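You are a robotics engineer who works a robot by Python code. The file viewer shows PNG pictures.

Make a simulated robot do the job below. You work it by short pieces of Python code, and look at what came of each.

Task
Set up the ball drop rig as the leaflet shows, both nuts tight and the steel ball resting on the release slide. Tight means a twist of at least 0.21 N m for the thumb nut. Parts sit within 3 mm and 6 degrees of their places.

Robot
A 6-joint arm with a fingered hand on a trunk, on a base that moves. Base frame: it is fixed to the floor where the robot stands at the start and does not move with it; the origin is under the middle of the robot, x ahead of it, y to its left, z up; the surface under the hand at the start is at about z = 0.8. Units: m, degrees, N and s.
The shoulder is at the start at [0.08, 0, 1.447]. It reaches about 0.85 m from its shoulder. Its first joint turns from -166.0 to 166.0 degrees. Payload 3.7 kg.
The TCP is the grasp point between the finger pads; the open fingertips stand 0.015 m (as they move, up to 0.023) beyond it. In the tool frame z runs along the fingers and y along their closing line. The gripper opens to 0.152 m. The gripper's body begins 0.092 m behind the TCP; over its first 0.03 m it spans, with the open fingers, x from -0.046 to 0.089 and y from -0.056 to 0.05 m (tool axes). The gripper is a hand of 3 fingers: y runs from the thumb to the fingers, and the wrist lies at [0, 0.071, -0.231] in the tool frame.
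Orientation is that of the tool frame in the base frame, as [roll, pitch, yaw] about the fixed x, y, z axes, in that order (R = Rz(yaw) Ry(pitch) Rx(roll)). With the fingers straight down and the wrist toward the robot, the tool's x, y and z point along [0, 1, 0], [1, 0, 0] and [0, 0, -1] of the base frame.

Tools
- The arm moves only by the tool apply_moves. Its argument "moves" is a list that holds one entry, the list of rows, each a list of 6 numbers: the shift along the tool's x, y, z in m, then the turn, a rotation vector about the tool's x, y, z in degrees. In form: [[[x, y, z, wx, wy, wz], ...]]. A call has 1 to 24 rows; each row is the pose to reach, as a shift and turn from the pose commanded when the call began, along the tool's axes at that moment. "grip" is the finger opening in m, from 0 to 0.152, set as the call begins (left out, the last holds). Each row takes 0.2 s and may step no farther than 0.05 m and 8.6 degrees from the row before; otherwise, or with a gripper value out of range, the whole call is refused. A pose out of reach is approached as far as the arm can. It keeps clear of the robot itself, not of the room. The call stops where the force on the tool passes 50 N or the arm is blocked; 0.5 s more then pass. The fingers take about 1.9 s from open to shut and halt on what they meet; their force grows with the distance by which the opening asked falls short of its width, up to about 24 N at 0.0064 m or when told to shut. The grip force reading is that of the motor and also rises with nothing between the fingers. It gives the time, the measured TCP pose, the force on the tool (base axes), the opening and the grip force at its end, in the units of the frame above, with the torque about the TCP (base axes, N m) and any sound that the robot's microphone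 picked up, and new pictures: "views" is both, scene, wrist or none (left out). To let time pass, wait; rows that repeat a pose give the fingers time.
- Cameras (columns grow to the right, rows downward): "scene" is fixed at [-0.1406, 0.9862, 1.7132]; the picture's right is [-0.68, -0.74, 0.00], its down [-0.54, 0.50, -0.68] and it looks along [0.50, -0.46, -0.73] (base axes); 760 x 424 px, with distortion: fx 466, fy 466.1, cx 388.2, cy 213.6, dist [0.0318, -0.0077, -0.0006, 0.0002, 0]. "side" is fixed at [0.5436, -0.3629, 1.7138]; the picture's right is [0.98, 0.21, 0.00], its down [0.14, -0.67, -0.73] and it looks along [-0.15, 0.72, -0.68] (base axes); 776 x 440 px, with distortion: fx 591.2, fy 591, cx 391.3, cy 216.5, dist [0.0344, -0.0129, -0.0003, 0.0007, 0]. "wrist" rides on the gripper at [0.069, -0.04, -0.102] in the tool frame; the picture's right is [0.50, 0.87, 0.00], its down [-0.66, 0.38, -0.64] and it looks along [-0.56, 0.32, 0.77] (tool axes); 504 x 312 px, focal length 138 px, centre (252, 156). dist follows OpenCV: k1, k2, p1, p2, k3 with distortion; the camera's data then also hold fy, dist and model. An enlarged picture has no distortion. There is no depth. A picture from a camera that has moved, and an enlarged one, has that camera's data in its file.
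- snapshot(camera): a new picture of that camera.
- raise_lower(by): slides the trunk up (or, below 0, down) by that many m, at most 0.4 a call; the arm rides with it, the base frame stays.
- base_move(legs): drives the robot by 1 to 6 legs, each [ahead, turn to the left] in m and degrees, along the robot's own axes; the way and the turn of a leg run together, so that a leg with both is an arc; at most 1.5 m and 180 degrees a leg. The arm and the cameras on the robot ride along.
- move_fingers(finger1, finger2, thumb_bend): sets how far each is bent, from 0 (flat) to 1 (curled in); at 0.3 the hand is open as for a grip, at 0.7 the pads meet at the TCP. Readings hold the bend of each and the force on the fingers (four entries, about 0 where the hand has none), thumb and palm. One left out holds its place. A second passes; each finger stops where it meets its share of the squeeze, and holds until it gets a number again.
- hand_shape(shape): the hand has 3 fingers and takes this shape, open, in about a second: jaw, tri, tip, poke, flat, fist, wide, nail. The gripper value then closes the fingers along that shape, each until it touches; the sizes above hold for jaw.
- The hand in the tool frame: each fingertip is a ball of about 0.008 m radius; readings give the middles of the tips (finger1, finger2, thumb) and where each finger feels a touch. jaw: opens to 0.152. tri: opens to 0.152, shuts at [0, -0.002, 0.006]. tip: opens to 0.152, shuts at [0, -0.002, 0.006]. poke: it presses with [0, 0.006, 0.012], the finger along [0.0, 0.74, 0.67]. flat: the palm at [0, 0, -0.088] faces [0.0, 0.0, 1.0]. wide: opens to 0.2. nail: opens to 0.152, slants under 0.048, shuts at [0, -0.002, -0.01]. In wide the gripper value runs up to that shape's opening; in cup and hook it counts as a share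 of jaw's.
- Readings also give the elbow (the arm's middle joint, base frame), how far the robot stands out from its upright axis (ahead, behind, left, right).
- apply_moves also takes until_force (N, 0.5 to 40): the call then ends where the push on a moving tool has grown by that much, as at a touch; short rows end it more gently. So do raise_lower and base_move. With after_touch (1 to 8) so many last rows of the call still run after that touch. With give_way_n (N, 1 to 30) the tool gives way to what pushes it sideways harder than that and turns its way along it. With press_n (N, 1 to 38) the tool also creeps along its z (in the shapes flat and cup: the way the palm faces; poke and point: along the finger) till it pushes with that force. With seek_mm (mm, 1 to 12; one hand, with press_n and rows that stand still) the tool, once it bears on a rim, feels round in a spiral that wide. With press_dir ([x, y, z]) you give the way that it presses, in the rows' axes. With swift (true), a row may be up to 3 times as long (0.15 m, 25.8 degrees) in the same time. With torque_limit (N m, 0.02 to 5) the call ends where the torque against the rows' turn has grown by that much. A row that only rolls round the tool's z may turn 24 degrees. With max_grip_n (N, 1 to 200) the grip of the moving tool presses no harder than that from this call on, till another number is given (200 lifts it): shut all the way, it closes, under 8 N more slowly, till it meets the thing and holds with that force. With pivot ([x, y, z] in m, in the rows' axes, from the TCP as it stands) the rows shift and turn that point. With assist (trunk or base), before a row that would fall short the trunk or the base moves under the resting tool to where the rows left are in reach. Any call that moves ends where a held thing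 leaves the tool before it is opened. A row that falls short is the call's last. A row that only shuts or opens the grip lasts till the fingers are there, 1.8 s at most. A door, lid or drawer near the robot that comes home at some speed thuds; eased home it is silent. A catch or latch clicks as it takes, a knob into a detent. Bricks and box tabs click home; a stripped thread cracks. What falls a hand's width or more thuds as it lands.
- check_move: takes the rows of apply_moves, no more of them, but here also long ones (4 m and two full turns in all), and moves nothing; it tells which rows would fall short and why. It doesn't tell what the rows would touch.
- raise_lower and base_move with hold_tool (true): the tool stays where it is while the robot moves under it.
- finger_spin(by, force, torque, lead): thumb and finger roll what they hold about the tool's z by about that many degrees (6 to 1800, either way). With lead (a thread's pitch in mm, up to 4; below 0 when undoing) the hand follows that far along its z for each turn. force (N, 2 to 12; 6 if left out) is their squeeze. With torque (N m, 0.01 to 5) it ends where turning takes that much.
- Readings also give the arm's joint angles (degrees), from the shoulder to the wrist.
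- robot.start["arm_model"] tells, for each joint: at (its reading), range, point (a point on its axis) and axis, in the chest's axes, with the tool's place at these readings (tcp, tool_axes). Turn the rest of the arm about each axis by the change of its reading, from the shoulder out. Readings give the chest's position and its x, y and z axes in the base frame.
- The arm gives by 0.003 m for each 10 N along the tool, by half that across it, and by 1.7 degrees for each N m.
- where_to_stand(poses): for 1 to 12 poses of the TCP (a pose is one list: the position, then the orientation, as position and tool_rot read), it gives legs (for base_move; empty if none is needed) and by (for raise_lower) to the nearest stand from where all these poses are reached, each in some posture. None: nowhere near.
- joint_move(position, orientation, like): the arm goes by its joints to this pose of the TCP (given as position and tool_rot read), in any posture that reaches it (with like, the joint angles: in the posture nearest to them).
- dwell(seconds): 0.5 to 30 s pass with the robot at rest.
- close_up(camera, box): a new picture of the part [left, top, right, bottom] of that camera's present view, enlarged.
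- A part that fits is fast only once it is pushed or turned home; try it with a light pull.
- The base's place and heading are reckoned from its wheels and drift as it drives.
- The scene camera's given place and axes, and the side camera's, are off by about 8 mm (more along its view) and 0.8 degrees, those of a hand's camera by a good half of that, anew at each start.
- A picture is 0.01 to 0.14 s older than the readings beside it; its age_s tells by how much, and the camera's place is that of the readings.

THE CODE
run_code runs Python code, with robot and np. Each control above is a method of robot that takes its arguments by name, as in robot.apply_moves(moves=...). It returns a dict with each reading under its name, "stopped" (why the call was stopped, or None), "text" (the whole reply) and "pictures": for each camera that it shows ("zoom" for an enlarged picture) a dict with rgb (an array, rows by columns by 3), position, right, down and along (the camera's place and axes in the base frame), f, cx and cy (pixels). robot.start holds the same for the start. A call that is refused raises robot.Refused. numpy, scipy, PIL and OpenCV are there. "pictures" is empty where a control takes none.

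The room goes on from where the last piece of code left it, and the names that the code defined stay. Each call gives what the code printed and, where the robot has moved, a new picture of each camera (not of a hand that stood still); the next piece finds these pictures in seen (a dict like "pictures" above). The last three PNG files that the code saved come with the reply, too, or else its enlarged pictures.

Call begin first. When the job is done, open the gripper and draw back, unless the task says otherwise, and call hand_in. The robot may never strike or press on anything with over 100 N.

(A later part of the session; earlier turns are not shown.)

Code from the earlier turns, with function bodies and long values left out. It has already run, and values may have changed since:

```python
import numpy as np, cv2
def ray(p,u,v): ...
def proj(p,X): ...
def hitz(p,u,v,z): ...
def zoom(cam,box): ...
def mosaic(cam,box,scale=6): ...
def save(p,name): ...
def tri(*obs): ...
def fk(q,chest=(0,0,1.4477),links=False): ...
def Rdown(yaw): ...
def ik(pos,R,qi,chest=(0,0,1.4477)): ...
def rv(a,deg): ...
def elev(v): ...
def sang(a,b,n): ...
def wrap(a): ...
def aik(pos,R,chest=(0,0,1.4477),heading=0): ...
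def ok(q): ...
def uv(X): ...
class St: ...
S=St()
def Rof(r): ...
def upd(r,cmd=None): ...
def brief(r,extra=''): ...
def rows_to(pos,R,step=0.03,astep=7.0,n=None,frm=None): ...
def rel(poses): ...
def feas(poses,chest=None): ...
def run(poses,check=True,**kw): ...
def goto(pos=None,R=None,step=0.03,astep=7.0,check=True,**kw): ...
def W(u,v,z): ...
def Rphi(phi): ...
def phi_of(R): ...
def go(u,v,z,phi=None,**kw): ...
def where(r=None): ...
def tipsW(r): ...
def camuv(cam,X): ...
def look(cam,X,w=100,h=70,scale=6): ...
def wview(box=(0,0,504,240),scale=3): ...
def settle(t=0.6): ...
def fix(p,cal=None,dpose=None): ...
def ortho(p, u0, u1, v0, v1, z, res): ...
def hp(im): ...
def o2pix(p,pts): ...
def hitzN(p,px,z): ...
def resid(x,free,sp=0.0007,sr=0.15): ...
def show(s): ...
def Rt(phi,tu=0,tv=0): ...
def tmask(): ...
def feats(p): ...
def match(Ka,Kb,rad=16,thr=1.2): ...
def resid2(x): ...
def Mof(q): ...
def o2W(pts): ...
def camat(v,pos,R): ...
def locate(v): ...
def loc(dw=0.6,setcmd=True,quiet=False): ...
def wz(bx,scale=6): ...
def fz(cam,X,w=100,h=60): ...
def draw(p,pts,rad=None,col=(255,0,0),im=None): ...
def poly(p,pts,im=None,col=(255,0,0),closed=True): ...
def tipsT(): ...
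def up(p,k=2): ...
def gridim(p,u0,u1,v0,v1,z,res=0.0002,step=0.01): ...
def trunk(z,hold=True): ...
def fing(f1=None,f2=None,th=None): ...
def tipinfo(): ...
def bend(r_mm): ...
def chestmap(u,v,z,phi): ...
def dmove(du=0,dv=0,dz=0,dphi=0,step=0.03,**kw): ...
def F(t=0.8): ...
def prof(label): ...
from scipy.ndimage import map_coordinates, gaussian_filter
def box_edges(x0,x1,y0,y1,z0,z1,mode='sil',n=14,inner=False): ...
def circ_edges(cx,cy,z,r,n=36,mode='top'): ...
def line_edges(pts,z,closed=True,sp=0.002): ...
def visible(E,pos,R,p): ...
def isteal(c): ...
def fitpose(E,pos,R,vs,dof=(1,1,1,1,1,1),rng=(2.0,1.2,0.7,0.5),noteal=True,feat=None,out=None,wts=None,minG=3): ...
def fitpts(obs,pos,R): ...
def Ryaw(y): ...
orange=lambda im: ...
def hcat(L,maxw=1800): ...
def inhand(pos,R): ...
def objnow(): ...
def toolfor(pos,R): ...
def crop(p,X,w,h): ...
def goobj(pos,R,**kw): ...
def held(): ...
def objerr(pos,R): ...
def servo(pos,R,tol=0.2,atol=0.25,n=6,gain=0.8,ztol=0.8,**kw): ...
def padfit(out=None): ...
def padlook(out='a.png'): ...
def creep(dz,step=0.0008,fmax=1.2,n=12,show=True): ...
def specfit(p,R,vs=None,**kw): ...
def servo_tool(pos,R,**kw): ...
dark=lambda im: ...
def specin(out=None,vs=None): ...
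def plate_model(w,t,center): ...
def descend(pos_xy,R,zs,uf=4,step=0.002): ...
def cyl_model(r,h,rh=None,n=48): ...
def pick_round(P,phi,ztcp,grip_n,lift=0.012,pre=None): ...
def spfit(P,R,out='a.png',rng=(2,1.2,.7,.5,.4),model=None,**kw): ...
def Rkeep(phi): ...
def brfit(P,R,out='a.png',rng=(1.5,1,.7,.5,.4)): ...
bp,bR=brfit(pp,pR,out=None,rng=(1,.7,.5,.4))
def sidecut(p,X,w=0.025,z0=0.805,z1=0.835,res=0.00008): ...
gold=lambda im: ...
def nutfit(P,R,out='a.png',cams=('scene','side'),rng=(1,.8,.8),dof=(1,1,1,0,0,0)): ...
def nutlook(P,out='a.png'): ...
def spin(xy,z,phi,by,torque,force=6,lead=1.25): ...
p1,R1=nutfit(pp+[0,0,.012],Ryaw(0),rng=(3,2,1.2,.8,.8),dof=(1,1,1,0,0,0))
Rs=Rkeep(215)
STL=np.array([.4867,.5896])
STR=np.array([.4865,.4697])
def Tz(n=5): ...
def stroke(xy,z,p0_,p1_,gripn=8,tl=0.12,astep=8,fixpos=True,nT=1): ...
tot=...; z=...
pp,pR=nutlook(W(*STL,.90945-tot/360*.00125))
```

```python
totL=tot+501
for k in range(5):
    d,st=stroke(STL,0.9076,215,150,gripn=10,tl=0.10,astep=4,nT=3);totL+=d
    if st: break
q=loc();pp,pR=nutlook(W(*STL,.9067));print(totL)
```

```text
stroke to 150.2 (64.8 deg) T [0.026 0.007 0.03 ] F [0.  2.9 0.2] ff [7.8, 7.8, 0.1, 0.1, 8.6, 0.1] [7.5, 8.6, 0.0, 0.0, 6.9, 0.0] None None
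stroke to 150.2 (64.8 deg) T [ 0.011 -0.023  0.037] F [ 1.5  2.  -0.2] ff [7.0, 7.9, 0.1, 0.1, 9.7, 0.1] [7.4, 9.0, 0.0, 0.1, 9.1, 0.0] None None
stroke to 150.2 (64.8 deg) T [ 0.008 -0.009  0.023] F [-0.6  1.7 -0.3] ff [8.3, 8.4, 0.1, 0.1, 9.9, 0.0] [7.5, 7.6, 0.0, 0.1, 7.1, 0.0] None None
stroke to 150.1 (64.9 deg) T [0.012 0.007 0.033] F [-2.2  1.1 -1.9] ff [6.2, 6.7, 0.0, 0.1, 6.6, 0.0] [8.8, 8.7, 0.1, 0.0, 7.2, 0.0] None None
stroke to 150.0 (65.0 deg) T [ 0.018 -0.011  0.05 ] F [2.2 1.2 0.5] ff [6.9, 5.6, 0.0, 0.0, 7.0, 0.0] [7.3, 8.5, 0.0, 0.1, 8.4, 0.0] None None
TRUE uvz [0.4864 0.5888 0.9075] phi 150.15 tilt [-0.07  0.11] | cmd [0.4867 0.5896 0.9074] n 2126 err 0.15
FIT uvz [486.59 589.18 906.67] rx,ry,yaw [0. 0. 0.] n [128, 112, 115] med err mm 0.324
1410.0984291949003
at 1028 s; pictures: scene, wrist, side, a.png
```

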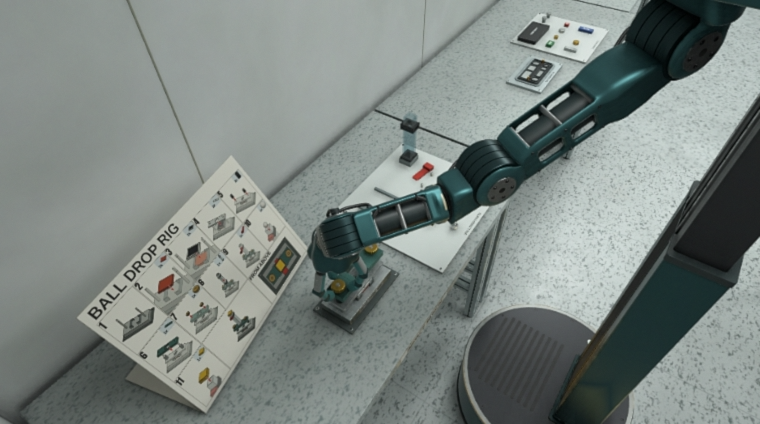

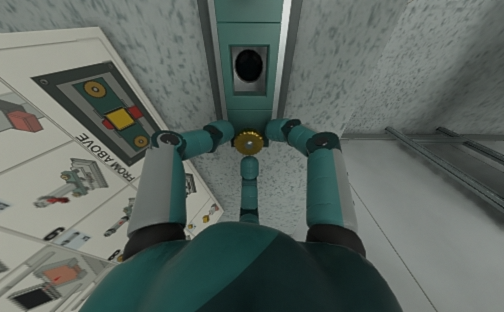

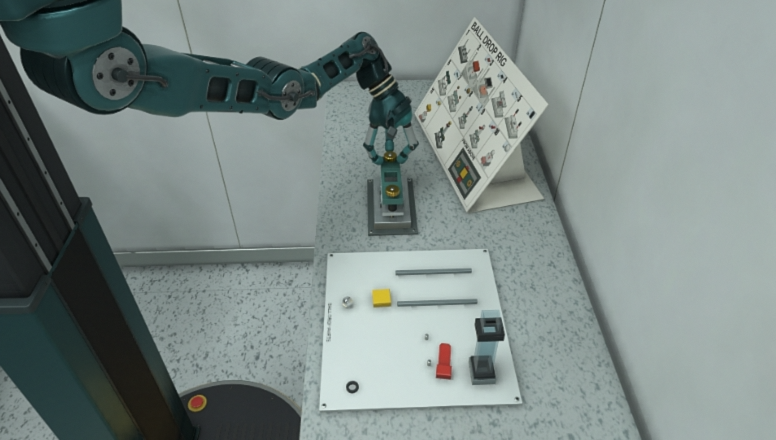

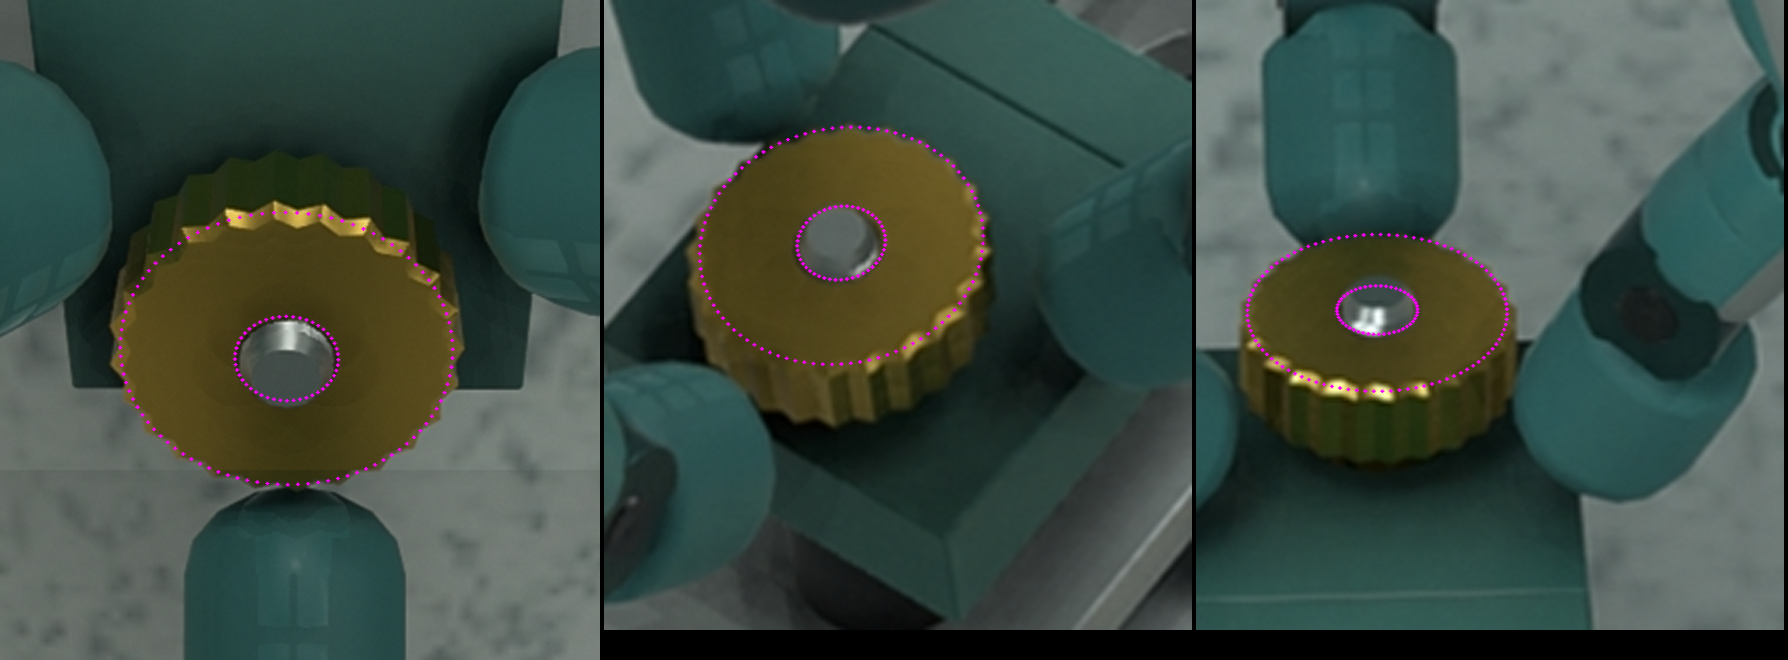

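```python
for k in range(2):
    d,st=stroke(STL,0.9074,215,150,gripn=10,tl=0.10,astep=3,nT=3);totL+=d
    if st: break
q=loc();pp,pR=nutlook(W(*STL,.9063));print(totL)
bp,bR=brfit(bp,bR,out='b.png',rng=(1,.7,.5,.4))
```

```text
stroke to 150.3 (64.7 deg) T [ 0.014 -0.014  0.09 ] F [-0.2  3.   0. ] ff [7.4, 6.2, 0.0, 0.0, 6.3, 0.0] [8.2, 9.5, 0.1, 0.1, 7.7, 0.1] None None
stroke to 163.8 (51.2 deg) T [-0.017 -0.013  0.023] F [-0.5  0.2 -0.1] ff [6.5, 5.5, 0.1, 0.0, 6.4, 0.0] [6.9, 6.7, 0.0, 0.0, 5.7, 0.0] stopped in row 19: the torque grew by the amount asked; the commanded pose is now the measured one None
TRUE uvz [0.4864 0.5892 0.9064] phi 163.74 tilt [0.08 0.15] | cmd [0.4859 0.5888 0.9067] n 2251 err 0.16
FIT uvz [486.71 589.41 906.8 ] rx,ry,yaw [0. 0. 0.] n [130, 111, 126] med err mm 0.280
1525.9979055979857
FIT uvz [485.96 528.92 891.71] rx,ry,yaw [-0.8  -0.45  0.14] n [41, 76, 112] med err mm 0.131
at 1056 s; pictures: scene, wrist, side, a.png, b.png
```

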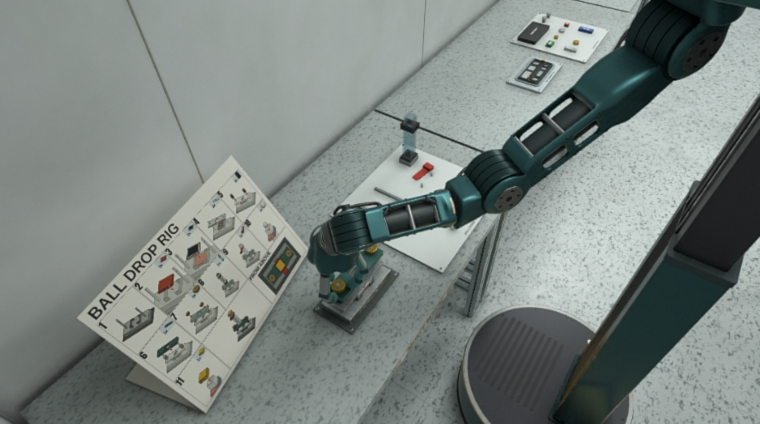

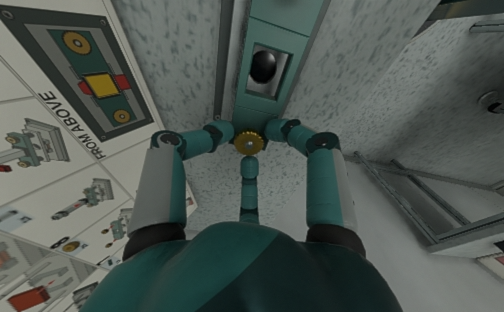

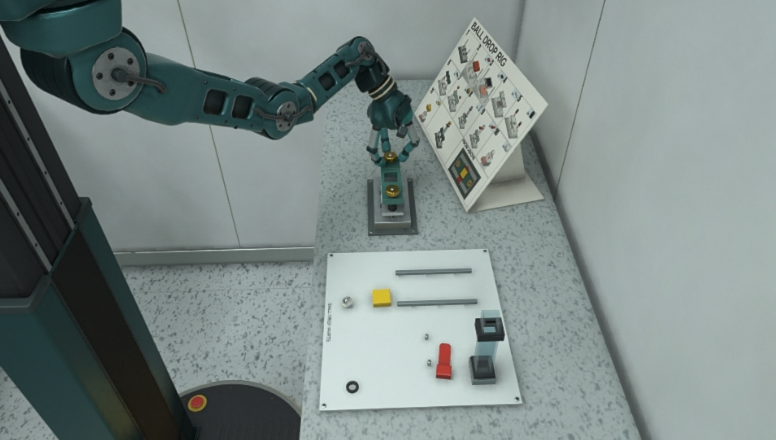

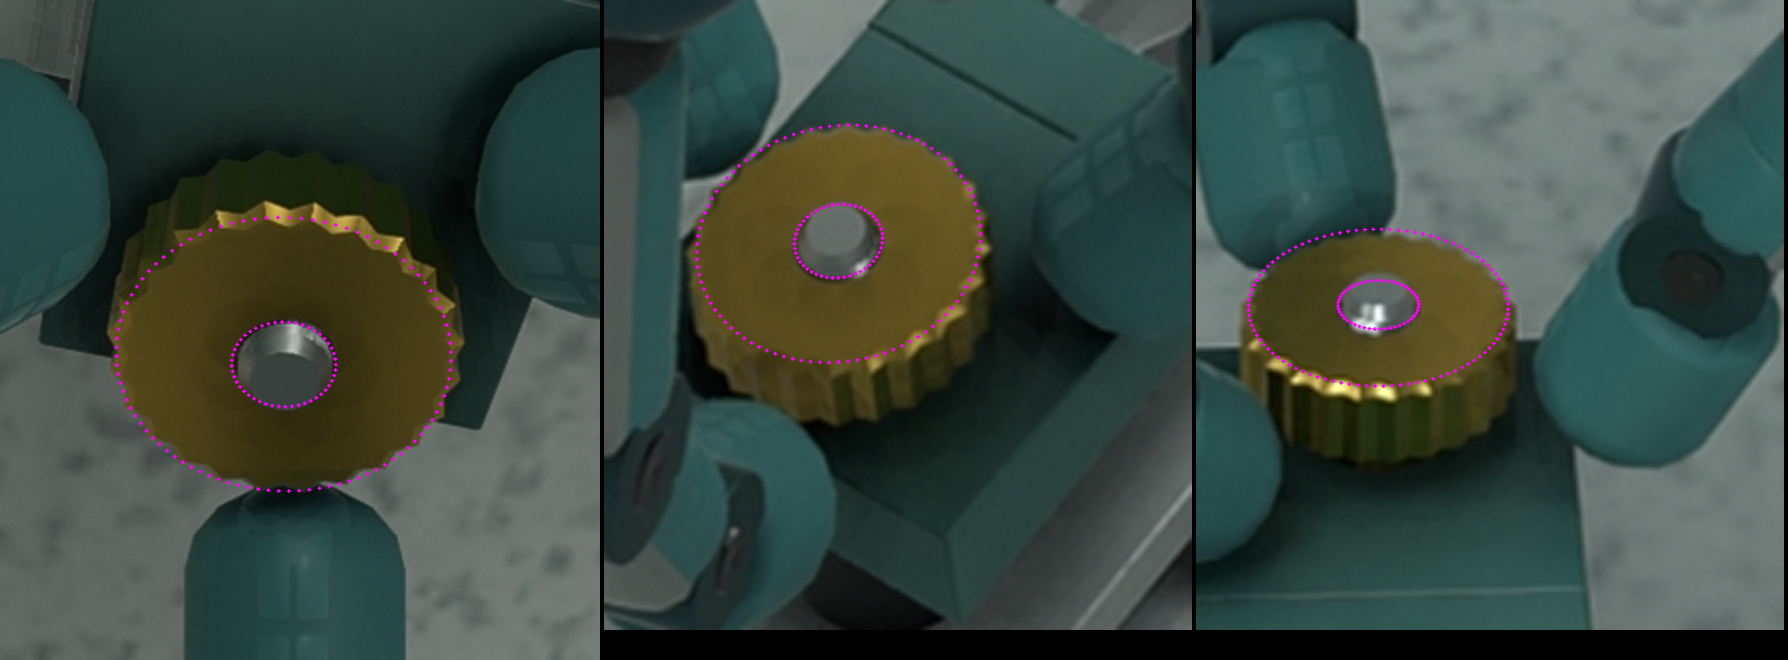

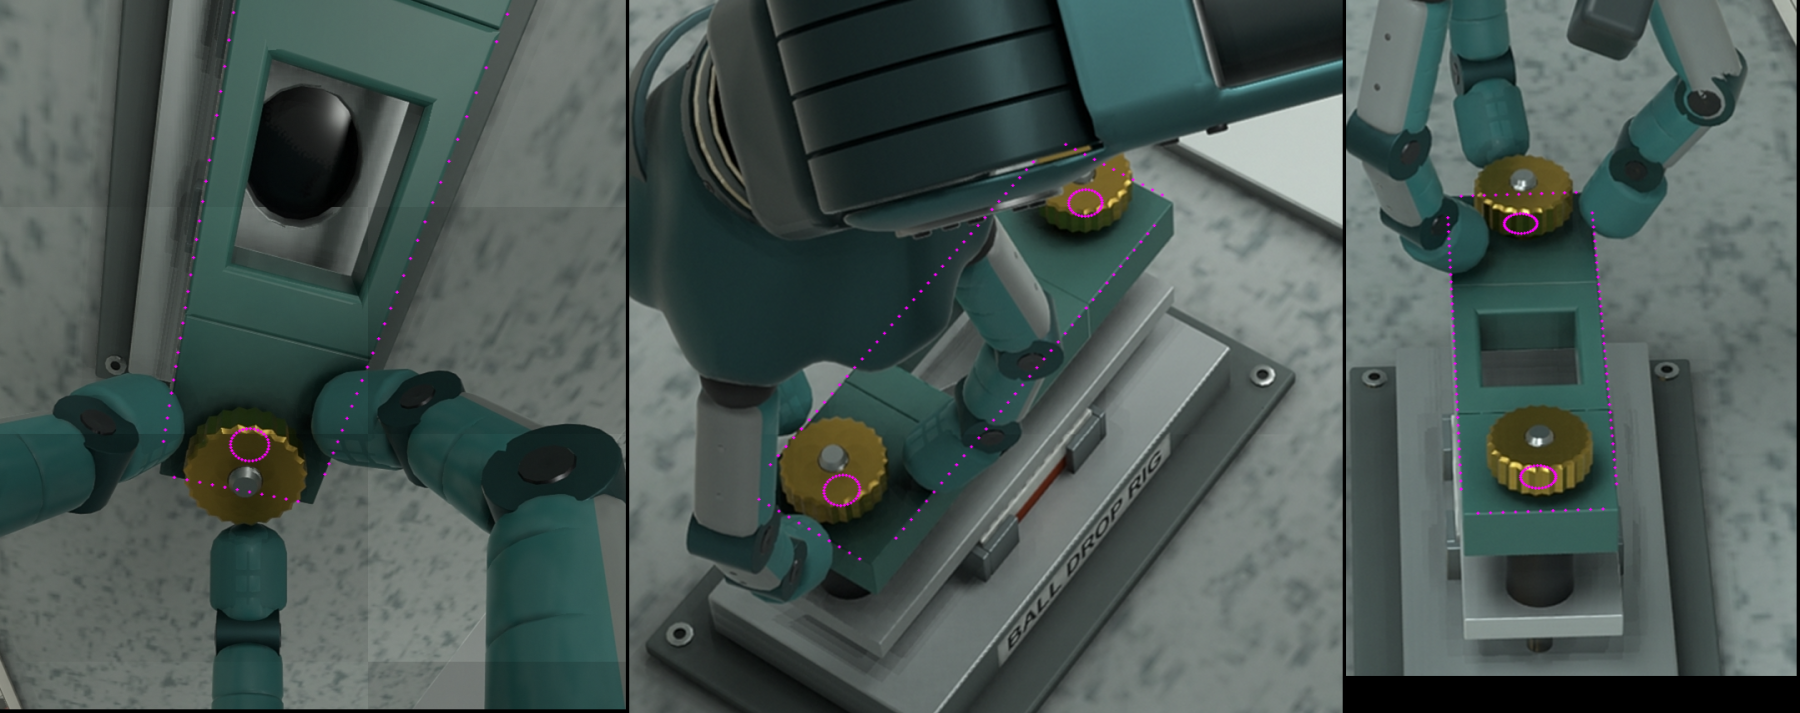

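```python
dmove(dz=0.035,step=0.01);go(*STR,.94,190);go(*STR,.92,190);loc();totR=1200
for k in range(6):
    d,st=stroke(STR,0.9078,195,130,gripn=10,tl=0.10,astep=3,nT=3);totR+=d
    if st: break
q=loc();pp,pR=nutlook(W(*STR,.9067));print(totR)
bp,bR=brfit(bp,bR,out=None,rng=(1,.7,.5,.4))
```

```text
TRUE uvz [0.4858 0.4696 0.9203] phi 189.64 tilt [-0.07  0.08] | cmd [0.4865 0.4697 0.92  ] n 2385 err 0.14
stroke to 130.2 (64.8 deg) T [-0.04  -0.01   0.057] F [ 0.6 -2.2  0.1] ff [7.2, 6.7, 0.0, 0.0, 6.4, 0.0] [9.4, 8.1, 0.0, 0.0, 9.7, 0.0] None None
stroke to 130.1 (64.9 deg) T [-0.029  0.007  0.067] F [ 2.8 -0.9  0.2] ff [7.7, 5.9, 0.1, 0.0, 8.9, 0.1] [10.0, 9.0, 0.1, 0.1, 11.8, 0.1] None None
stroke to 130.3 (64.7 deg) T [0.016 0.01  0.113] F [ 0.1 -1.2 -0. ] ff [8.3, 7.8, 0.0, 0.0, 7.8, 0.0] [8.4, 7.6, 0.0, 0.0, 8.3, 0.0] None None
stroke to 183.8 (11.2 deg) T [0.002 0.01  0.07 ] F [-0.2 -0.4 -0. ] ff [7.5, 7.5, 0.1, 0.0, 8.1, 0.1] [7.9, 7.6, 0.0, 0.0, 8.2, 0.0] stopped in row 5: the torque grew by the amount asked; the commanded pose is now the measured one None
TRUE uvz [0.4867 0.4697 0.907 ] phi 183.67 tilt [ 0.07 -0.16] | cmd [0.4867 0.4695 0.9068] n 2279 err 0.15
FIT uvz [486.64 469.63 906.92] rx,ry,yaw [0. 0. 0.] n [128, 34, 114] med err mm 0.271
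1405.6003490856997
FIT uvz [485.74 528.66 891.38] rx,ry,yaw [-0.64  0.3  -0.23] n [99, 96, 55] med err mm 0.124
at 1108 s; pictures: scene, wrist, side, a.png
```

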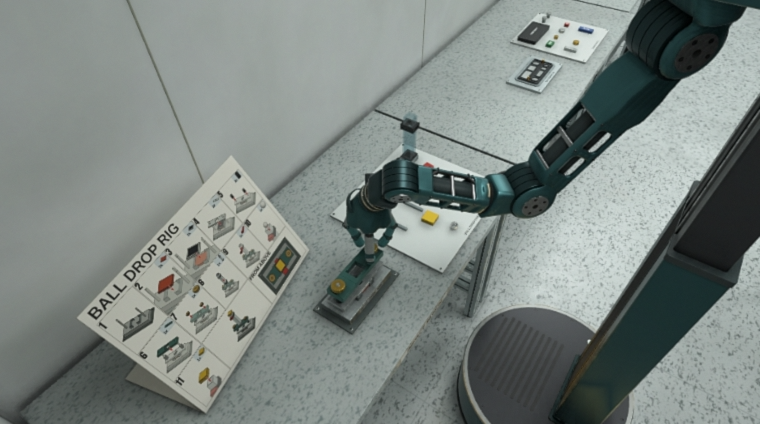

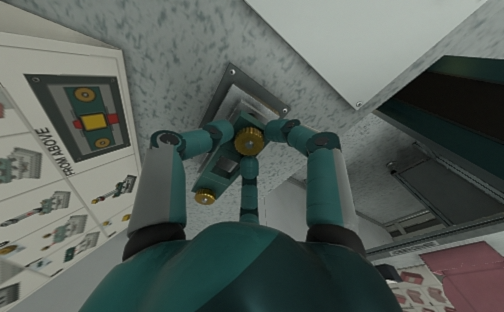

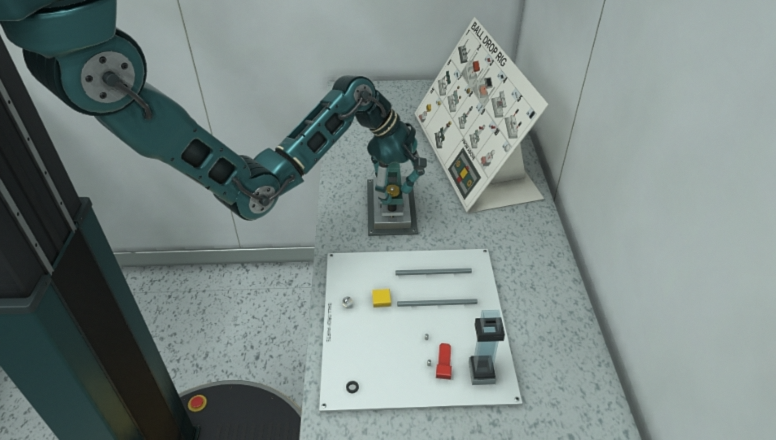

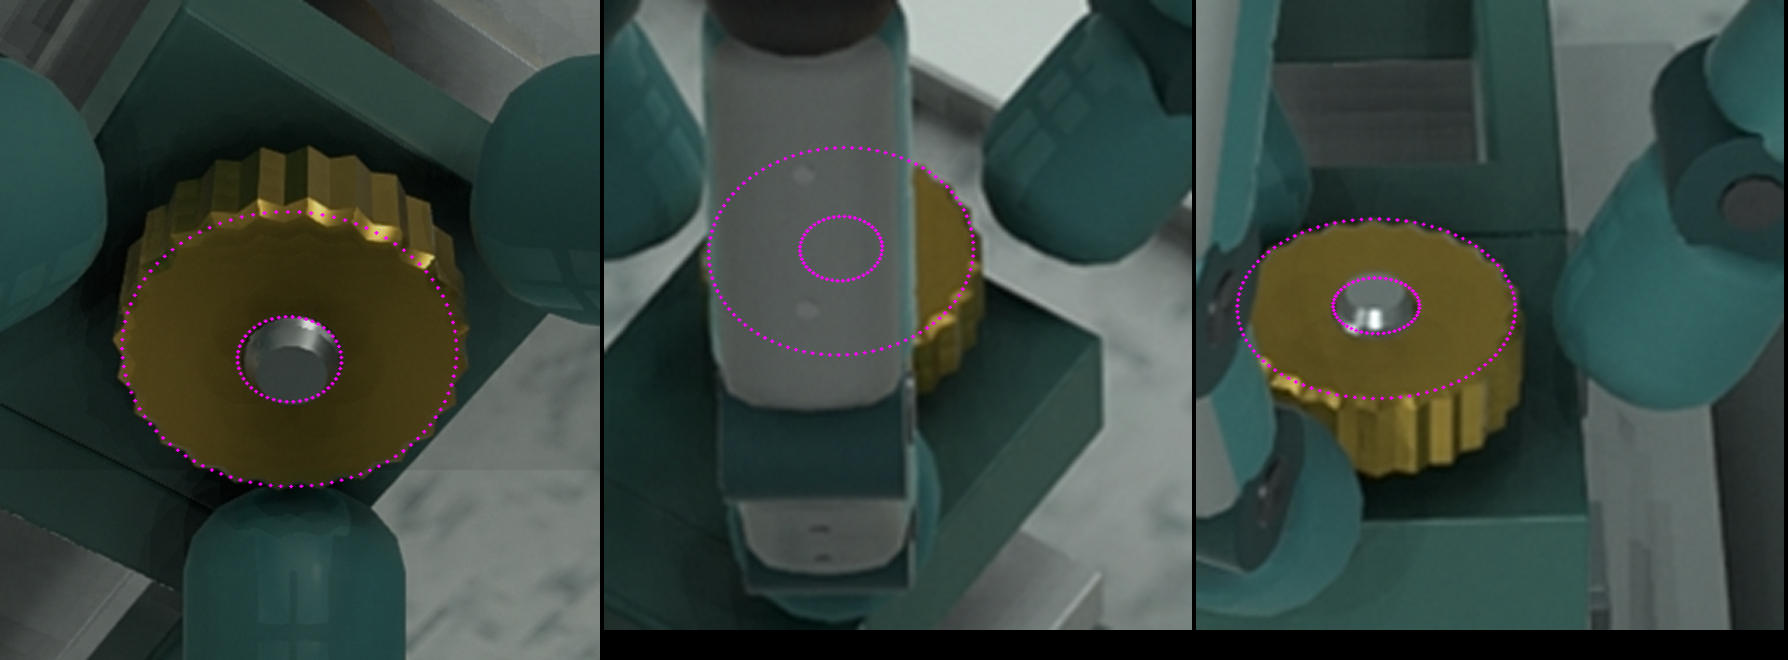

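```python
import inspect
where()
```

```text
t 1107.6 uvz [0.4867 0.4696 0.9068] phi 183.70 tilt [ 0.11 -0.09] F [0.4 0.1 0.1] T [0.04, -0.02, 0.02] op 0.0377 gf 0.1 stop None
at 1108 s; pictures: none, as the robot has not moved
```

```python
def stroke2(xy,z,p0_,p1_,gripn=16,tl=0.2,astep=2,nT=2):
    go(*xy,z,p0_,astep=8)
    loc(0.5,quiet=True);go(*xy,z,p0_)
    goto(grip=0.0,max_grip_n=gripn);settle(0.6);ff=S.last['finger forces'];T0=S.last['wrist_torque']
    r=go(*xy,z-abs(p1_-p0_)/360*0.00125,p1_,astep=astep,torque_limit=tl);st=r['stopped'];Te=r['wrist_torque']
    T,Fm=Tz(nT)
    ph=phi_of(Rof(S.last));print('stroke to %.1f (%.1f deg)'%(ph,p0_-ph),'T0',T0,'Tend',Te,'T',T.round(3),'F',Fm.round(1),'ff',ff,S.last['finger forces'],st,r.get('sound'))
    goto(grip=0.037);return p0_-ph,st
d,st=stroke2(STR,0.9072,195,150,gripn=16,tl=0.2)
totR=1405+d
save(robot.snapshot(camera='wrist')['pictures']['wrist']['rgb'],'a.png')
```

```text
stroke to 150.7 (44.3 deg) T0 [0.03, 0.01, -0.02] Tend [0.03, -0.03, 0.12] T [-0.035 -0.017  0.115] F [ 1.  -2.3  0.1] ff [9.5, 8.5, 0.0, 0.0, 9.5, 0.1] [13.7, 12.2, 0.0, 0.0, 14.1, 0.0] None None
at 1119 s; pictures: scene, wrist, side, a.png
```

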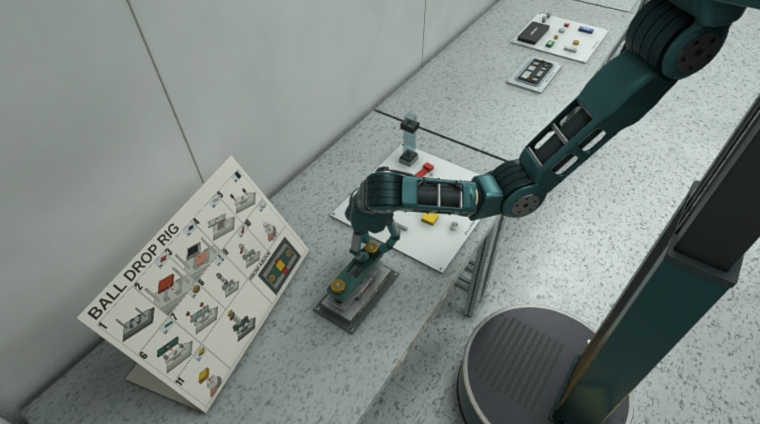

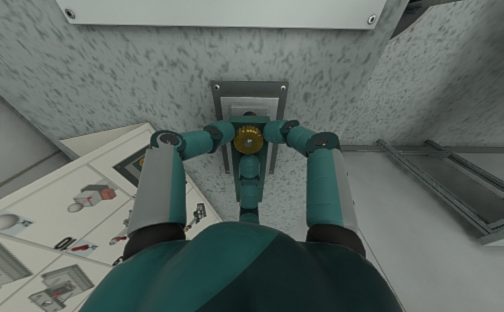

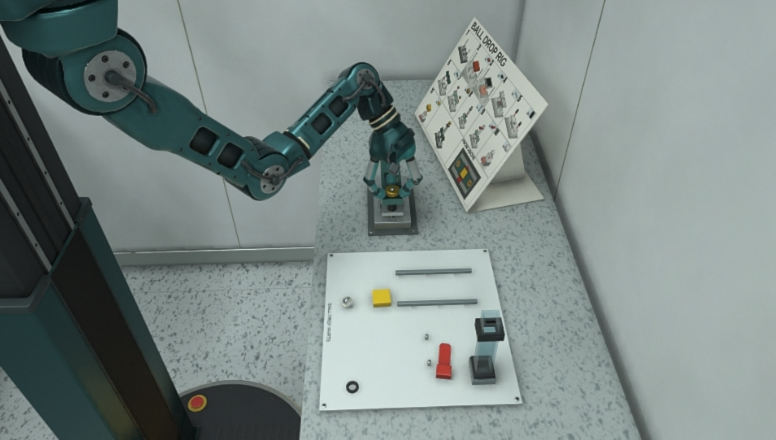

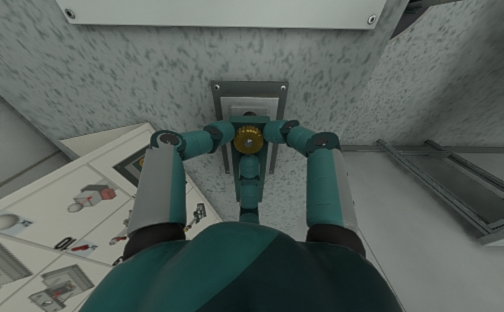

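```python
def nutpic(xy,z=0.9067):
    loc(0.5,quiet=True,setcmd=False)
    v=wz((220,112,276,168),6)
    return gridim(v,xy[0]-.02,xy[0]+.02,xy[1]-.02,xy[1]+.02,z,0.0001,0.01)
a=nutpic(STR)
d,st=stroke2(STR,0.9071,195,150,gripn=18,tl=0.2);totR+=d
b=nutpic(STR)
save(hcat([a,b]),'a.png')
```

```text
stroke to 150.3 (44.7 deg) T0 [0.01, 0.01, 0.11] Tend [0.02, 0.0, 0.15] T [ 0.002 -0.052  0.125] F [2.7 1.4 0. ] ff [15.3, 15.7, 0.0, 0.0, 16.3, 0.1] [13.7, 15.5, 0.0, 0.1, 17.1, 0.0] None None
at 1132 s; pictures: scene, wrist, side, a.png
```

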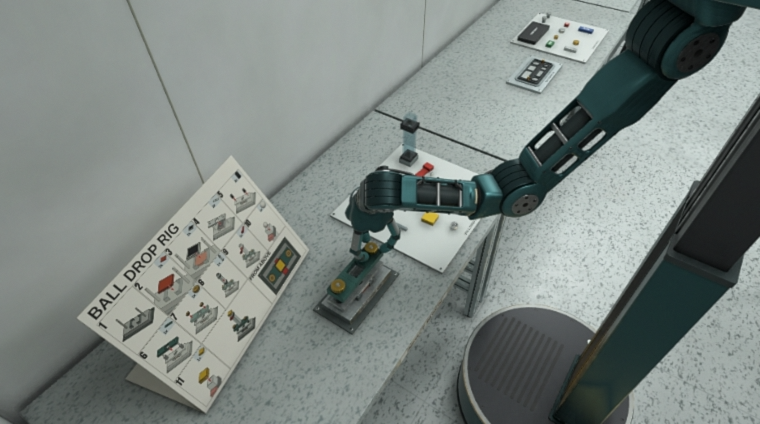

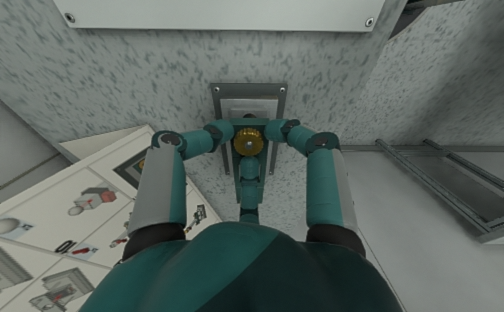

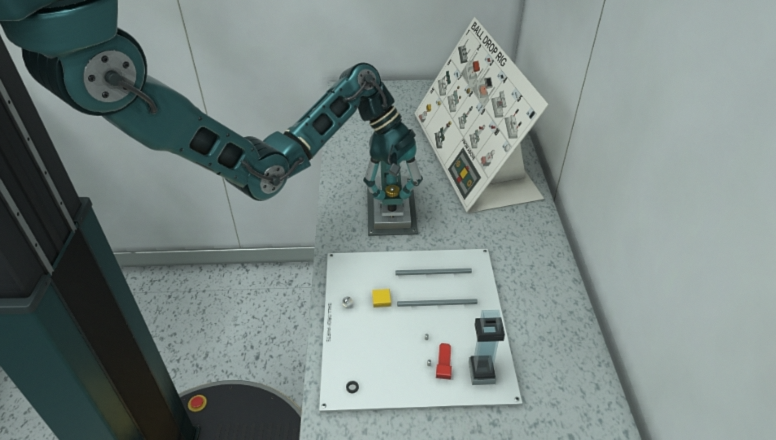

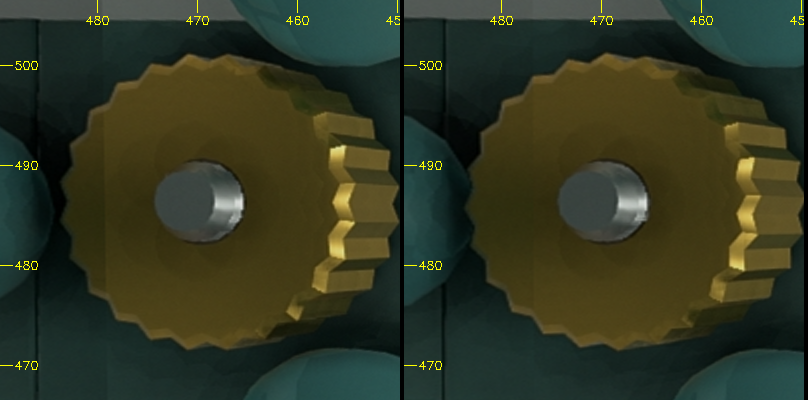

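```python
def knurl(xy,z):
    q=loc(0.5,quiet=True,setcmd=False)
    v=wz((220,112,276,168),6)
    th=np.radians(np.arange(0,360,0.5))
    im=gaussian_filter(v['rgb'].astype(np.float32),(0.8,0.8,0))
    return v
def track(xy,z,p0_,steps,gripn=18):
    go(*xy,z,p0_,astep=8);loc(0.5,quiet=True);go(*xy,z,p0_)
    L=[nutpic(xy)]
    goto(grip=0.0,max_grip_n=gripn);settle(0.8)
    L.append(nutpic(xy));print('gripped',Tz(2)[0].round(3),S.last['finger forces'],phi_of(S.q['R']))
    for p in steps:
        r=go(*xy,z-abs(p-p0_)/360*0.00125,p,astep=2,torque_limit=0.25)
        te=r['wrist_torque'];st=r['stopped']
        L.append(nutpic(xy));print(p,te,Tz(2)[0].round(3),S.last['finger forces'],'%.1f'%phi_of(S.q['R']),st)
        if st: break
    goto(grip=0.037);L.append(nutpic(xy))
    return L
L=track(STR,0.907,180,[175,170,165,160,155])
save(np.vstack([hcat(L[:4]),hcat(L[4:8])]),'a.png')
```

```text
gripped [ 0.008 -0.007 -0.085] [16.2, 15.4, 0.0, 0.0, 16.3, 0.0] 179.9248372532381
175 [-0.06, -0.01, 0.13] [-0.024 -0.035  0.095] [17.1, 15.0, 0.1, 0.0, 16.9, 0.1] 175.1 None
170 [-0.03, -0.02, 0.2] [-0.007 -0.008  0.19 ] [16.4, 15.3, 0.0, 0.0, 15.7, 0.1] 170.4 None
165 [-0.04, 0.03, 0.22] [-0.027 -0.024  0.18 ] [17.5, 15.1, 0.0, 0.0, 15.1, 0.0] 165.3 None
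160 [-0.01, 0.01, 0.2] [-0.018 -0.011  0.18 ] [17.1, 14.8, 0.0, 0.1, 16.6, 0.0] 160.3 None
155 [-0.02, -0.01, 0.19] [-0.047  0.017  0.185] [18.1, 15.4, 0.1, 0.0, 16.6, 0.0] 155.3 None
at 1154 s; pictures: scene, wrist, side, a.png
```

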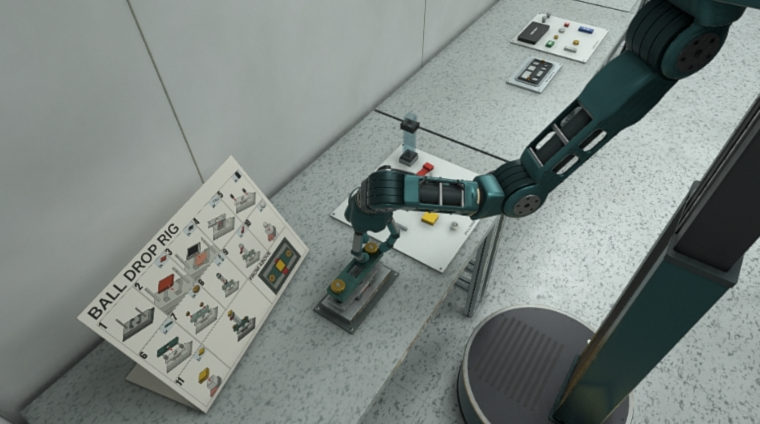

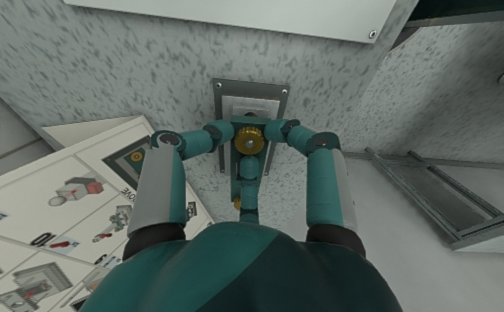

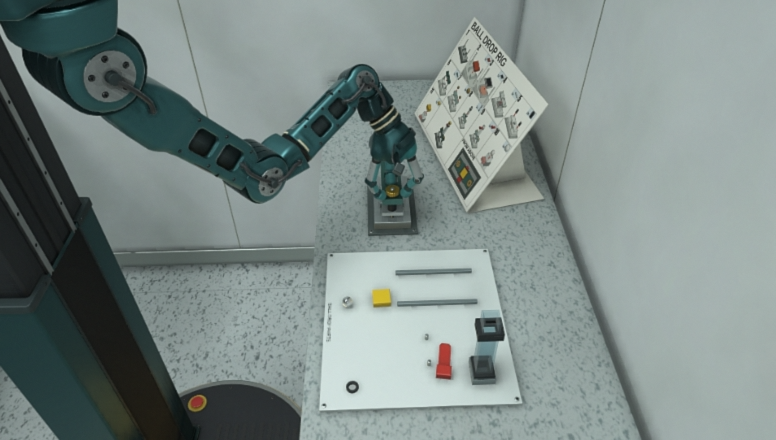

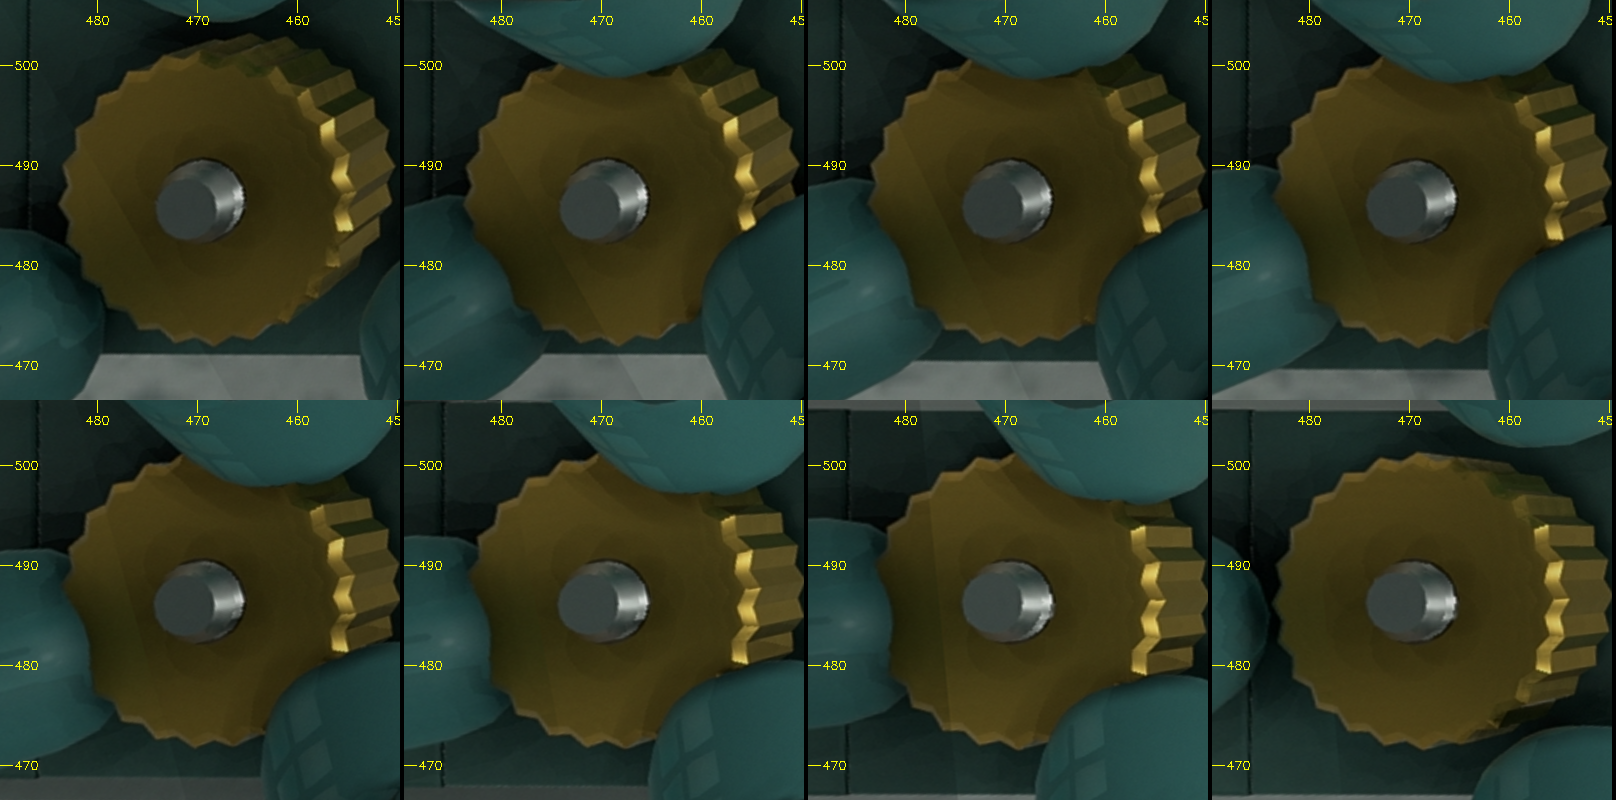

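```python
totR+=20
dmove(dz=0.04,step=0.01)
go(*STL,0.947,200);loc(0.5,quiet=True);go(*STL,0.92,200,step=0.01);loc(0.5,quiet=True);r=go(*STL,0.9072,200,step=0.004,until_force=5);print(r['stopped']);where()
totL=1526
d,st=stroke2(STL,0.9072,210,160,gripn=18,tl=0.22);totL+=d
save(nutpic(STL),'a.png')
```

```text
None
t 1160.5 uvz [0.4865 0.5896 0.9087] phi 200.00 tilt [-0.31 -0.32] F [ 0.2  0.3 -0.8] T [0.0, 0.04, 0.01] op 0.038 gf 0.1 stop None
stroke to 160.8 (49.2 deg) T0 [-0.01, 0.0, 0.12] Tend [-0.05, -0.02, 0.26] T [-0.013  0.029  0.31 ] F [-0.5 -0.9 -0.2] ff [15.1, 14.9, 0.0, 0.0, 15.8, 0.1] [17.0, 16.1, 0.0, 0.0, 16.2, 0.1] None None
at 1175 s; pictures: scene, wrist, side, a.png
```

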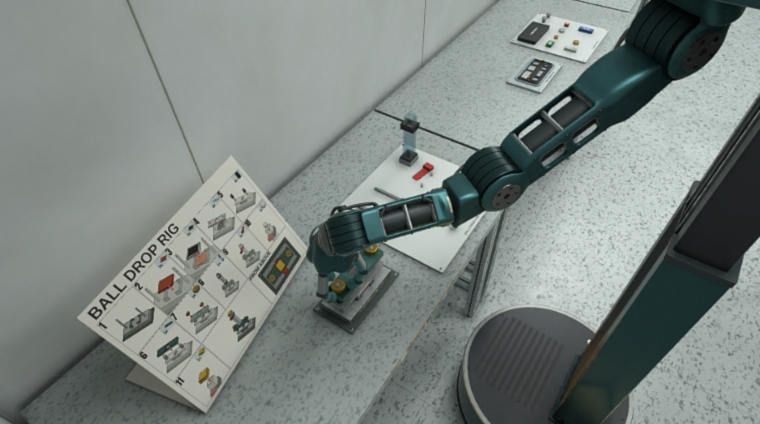

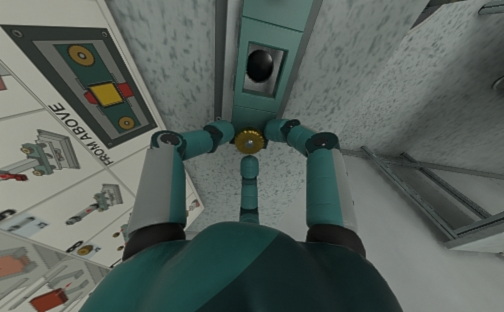

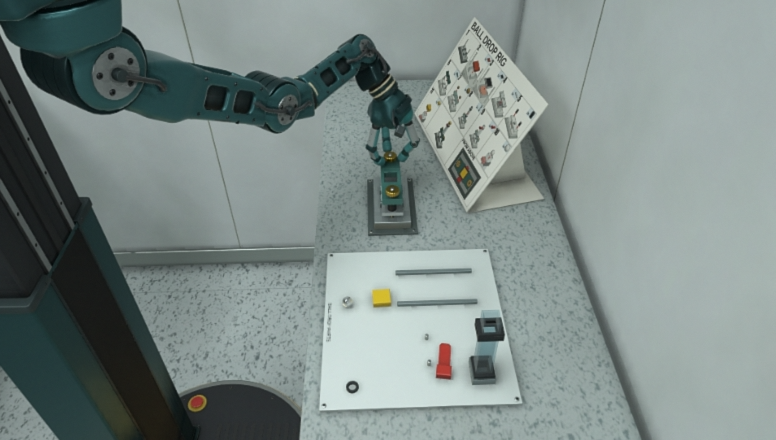

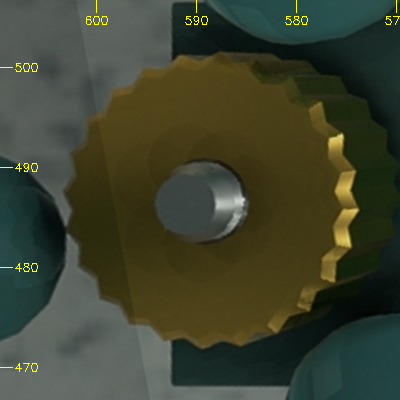

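```python
def tighten(xy,z,p0_,pend,target=0.3,gripn=20,dstep=4):
    go(*xy,z,p0_,astep=8);loc(0.5,quiet=True);go(*xy,z,p0_)
    goto(grip=0.0,max_grip_n=gripn);settle(0.8)
    print('gripped',Tz(1)[0].round(3),S.last['finger forces'])
    p=p0_;L=[]
    while p>pend:
        p-=dstep
        r=go(*xy,z-abs(p-p0_)/360*0.00125,p,astep=2,torque_limit=0.3)
        te=r['wrist_torque'];st=r['stopped'];T,Fm=Tz(2)
        L.append(nutpic(xy))
        print(p,te,T.round(3),Fm.round(1),S.last['finger forces'],'%.1f'%phi_of(S.q['R']),st,r.get('sound'))
        if st or T[2]>=target: break
    goto(grip=0.037)
    return L
dmove(dz=0.04,step=0.01)
go(*STR,0.947,190);loc(0.5,quiet=True);go(*STR,0.92,190,step=0.01);loc(0.5,quiet=True);r=go(*STR,0.907,190,step=0.004,until_force=5);print(r['stopped'])
L=tighten(STR,0.907,190,140,target=0.31,dstep=5)
save(hcat(L[-4:]),'a.png')
```

```text
None
gripped [-0.068 -0.024 -0.04 ] [18.7, 17.7, 0.0, 0.0, 17.8, 0.1]
185 [-0.02, -0.01, 0.17] [-0.047 -0.003  0.16 ] [-0.6 -0.9 -0.1] [18.5, 17.7, 0.0, 0.1, 17.5, 0.0] 185.1 None None
180 [-0.02, 0.02, 0.2] [-0.011 -0.002  0.24 ] [-0.5 -0.5 -0.2] [18.9, 17.9, 0.0, 0.1, 17.8, 0.0] 180.1 None None
175 [-0.03, -0.04, 0.25] [-0.055  0.009  0.245] [-0.7 -0.9 -0.2] [19.0, 17.9, 0.0, 0.1, 17.8, 0.1] 175.4 None None
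170 [0.0, -0.03, 0.21] [-0.005  0.001  0.255] [ 0.6 -2.3 -0.1] [19.8, 17.0, 0.1, 0.0, 18.6, 0.1] 170.1 None None
165 [-0.04, -0.02, 0.27] [-0.027  0.017  0.26 ] [-0.3 -1.3  0. ] [19.4, 17.3, 0.1, 0.0, 17.7, 0.1] 165.4 None None
160 [0.01, 0.0, 0.29] [-0.011 -0.002  0.275] [-0.4 -0.7 -0.1] [19.3, 17.5, 0.0, 0.1, 17.4, 0.1] 160.6 None None
155 [-0.01, 0.0, 0.3] [-0.017 -0.006  0.285] [-0.9 -1.1 -0.1] [19.3, 17.6, 0.0, 0.0, 17.6, 0.1] 155.5 None None
150 [-0.01, -0.02, 0.39] [-0.017 -0.006  0.41 ] [-0.1 -0.9  0.2] [20.1, 18.5, 0.1, 0.1, 19.5, 0.1] 150.5 None None
at 1207 s; pictures: scene, wrist, side, a.png
```

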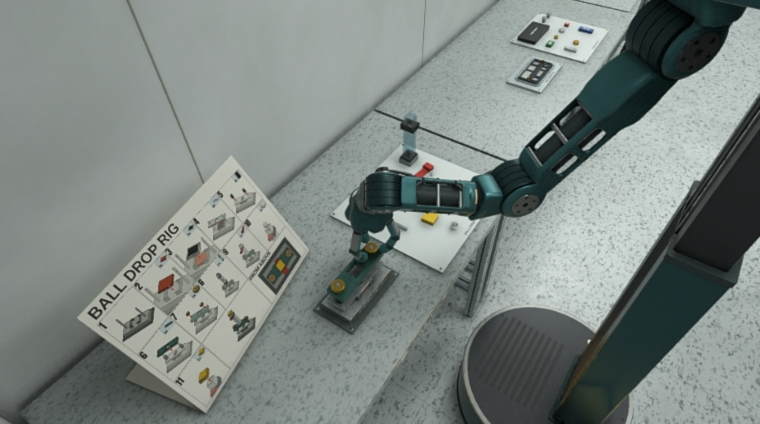

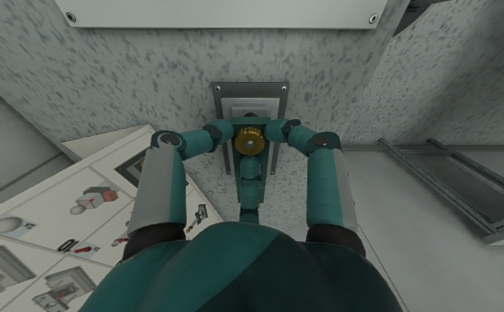

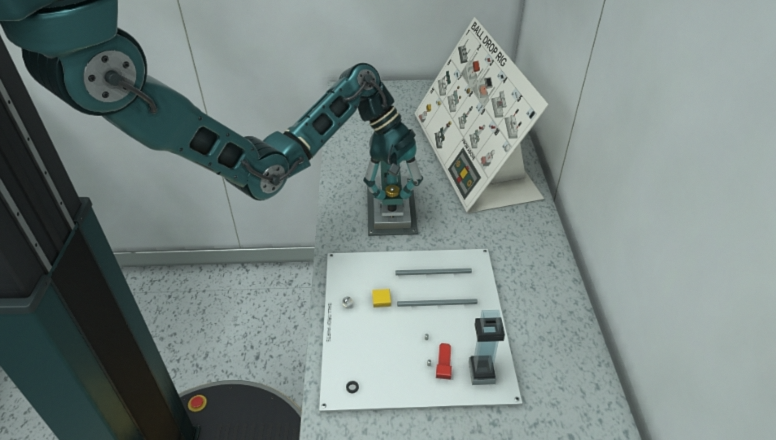

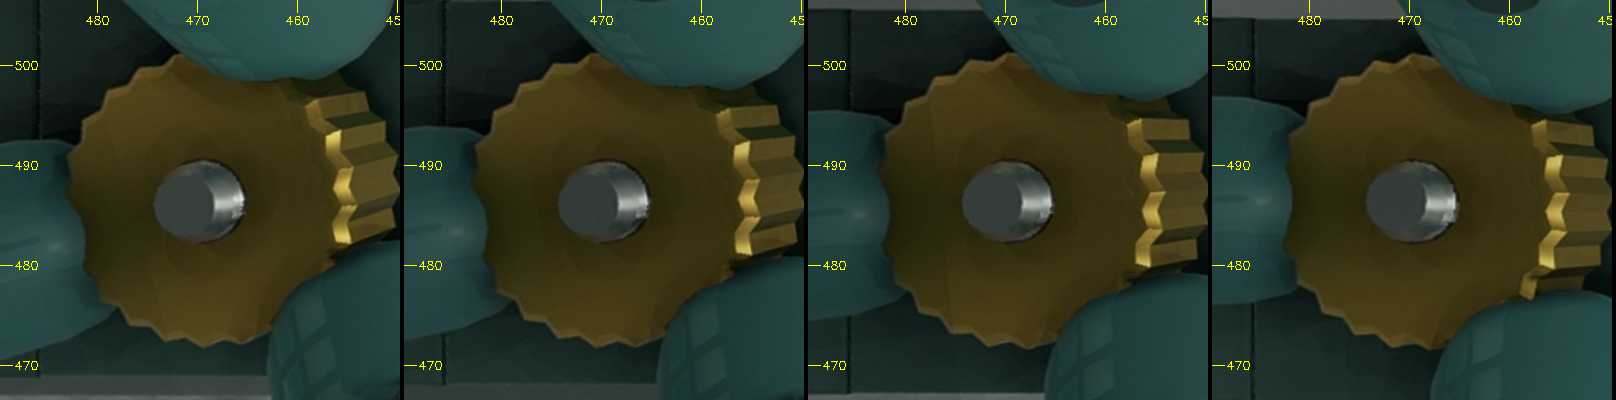

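```python
dmove(dz=0.04,step=0.01)
go(*STL,0.947,200);loc(0.5,quiet=True);go(*STL,0.92,200,step=0.01);loc(0.5,quiet=True);r=go(*STL,0.907,200,step=0.004,until_force=5);print(r['stopped'])
L=tighten(STL,0.907,200,160,target=0.34,dstep=3)
save(hcat(L[-4:]),'a.png')
```

```text
None
gripped [ 0.002 -0.032 -0.05 ] [16.5, 16.8, 0.1, 0.1, 19.6, 0.0]
197 [0.05, -0.03, 0.1] [-0.006 -0.024  0.12 ] [2.2 1.5 0.1] [16.1, 17.0, 0.0, 0.0, 19.8, 0.1] 197.3 None None
194 [0.04, -0.02, 0.25] [ 0.012 -0.013  0.235] [2.  1.2 0. ] [17.0, 17.5, 0.1, 0.1, 19.6, 0.1] 194.5 None None
191 [-0.01, -0.02, 0.28] [ 0.002 -0.032  0.295] [ 1.6  0.4 -2.3] [18.0, 17.1, 0.1, 0.0, 18.5, 0.0] 191.8 None None
188 [-0.03, -0.01, 0.32] [-0.017 -0.027  0.345] [ 1.2 -0.  -0.9] [18.7, 17.5, 0.1, 0.0, 19.2, 0.0] 188.9 None None
at 1230 s; pictures: scene, wrist, side, a.png
```

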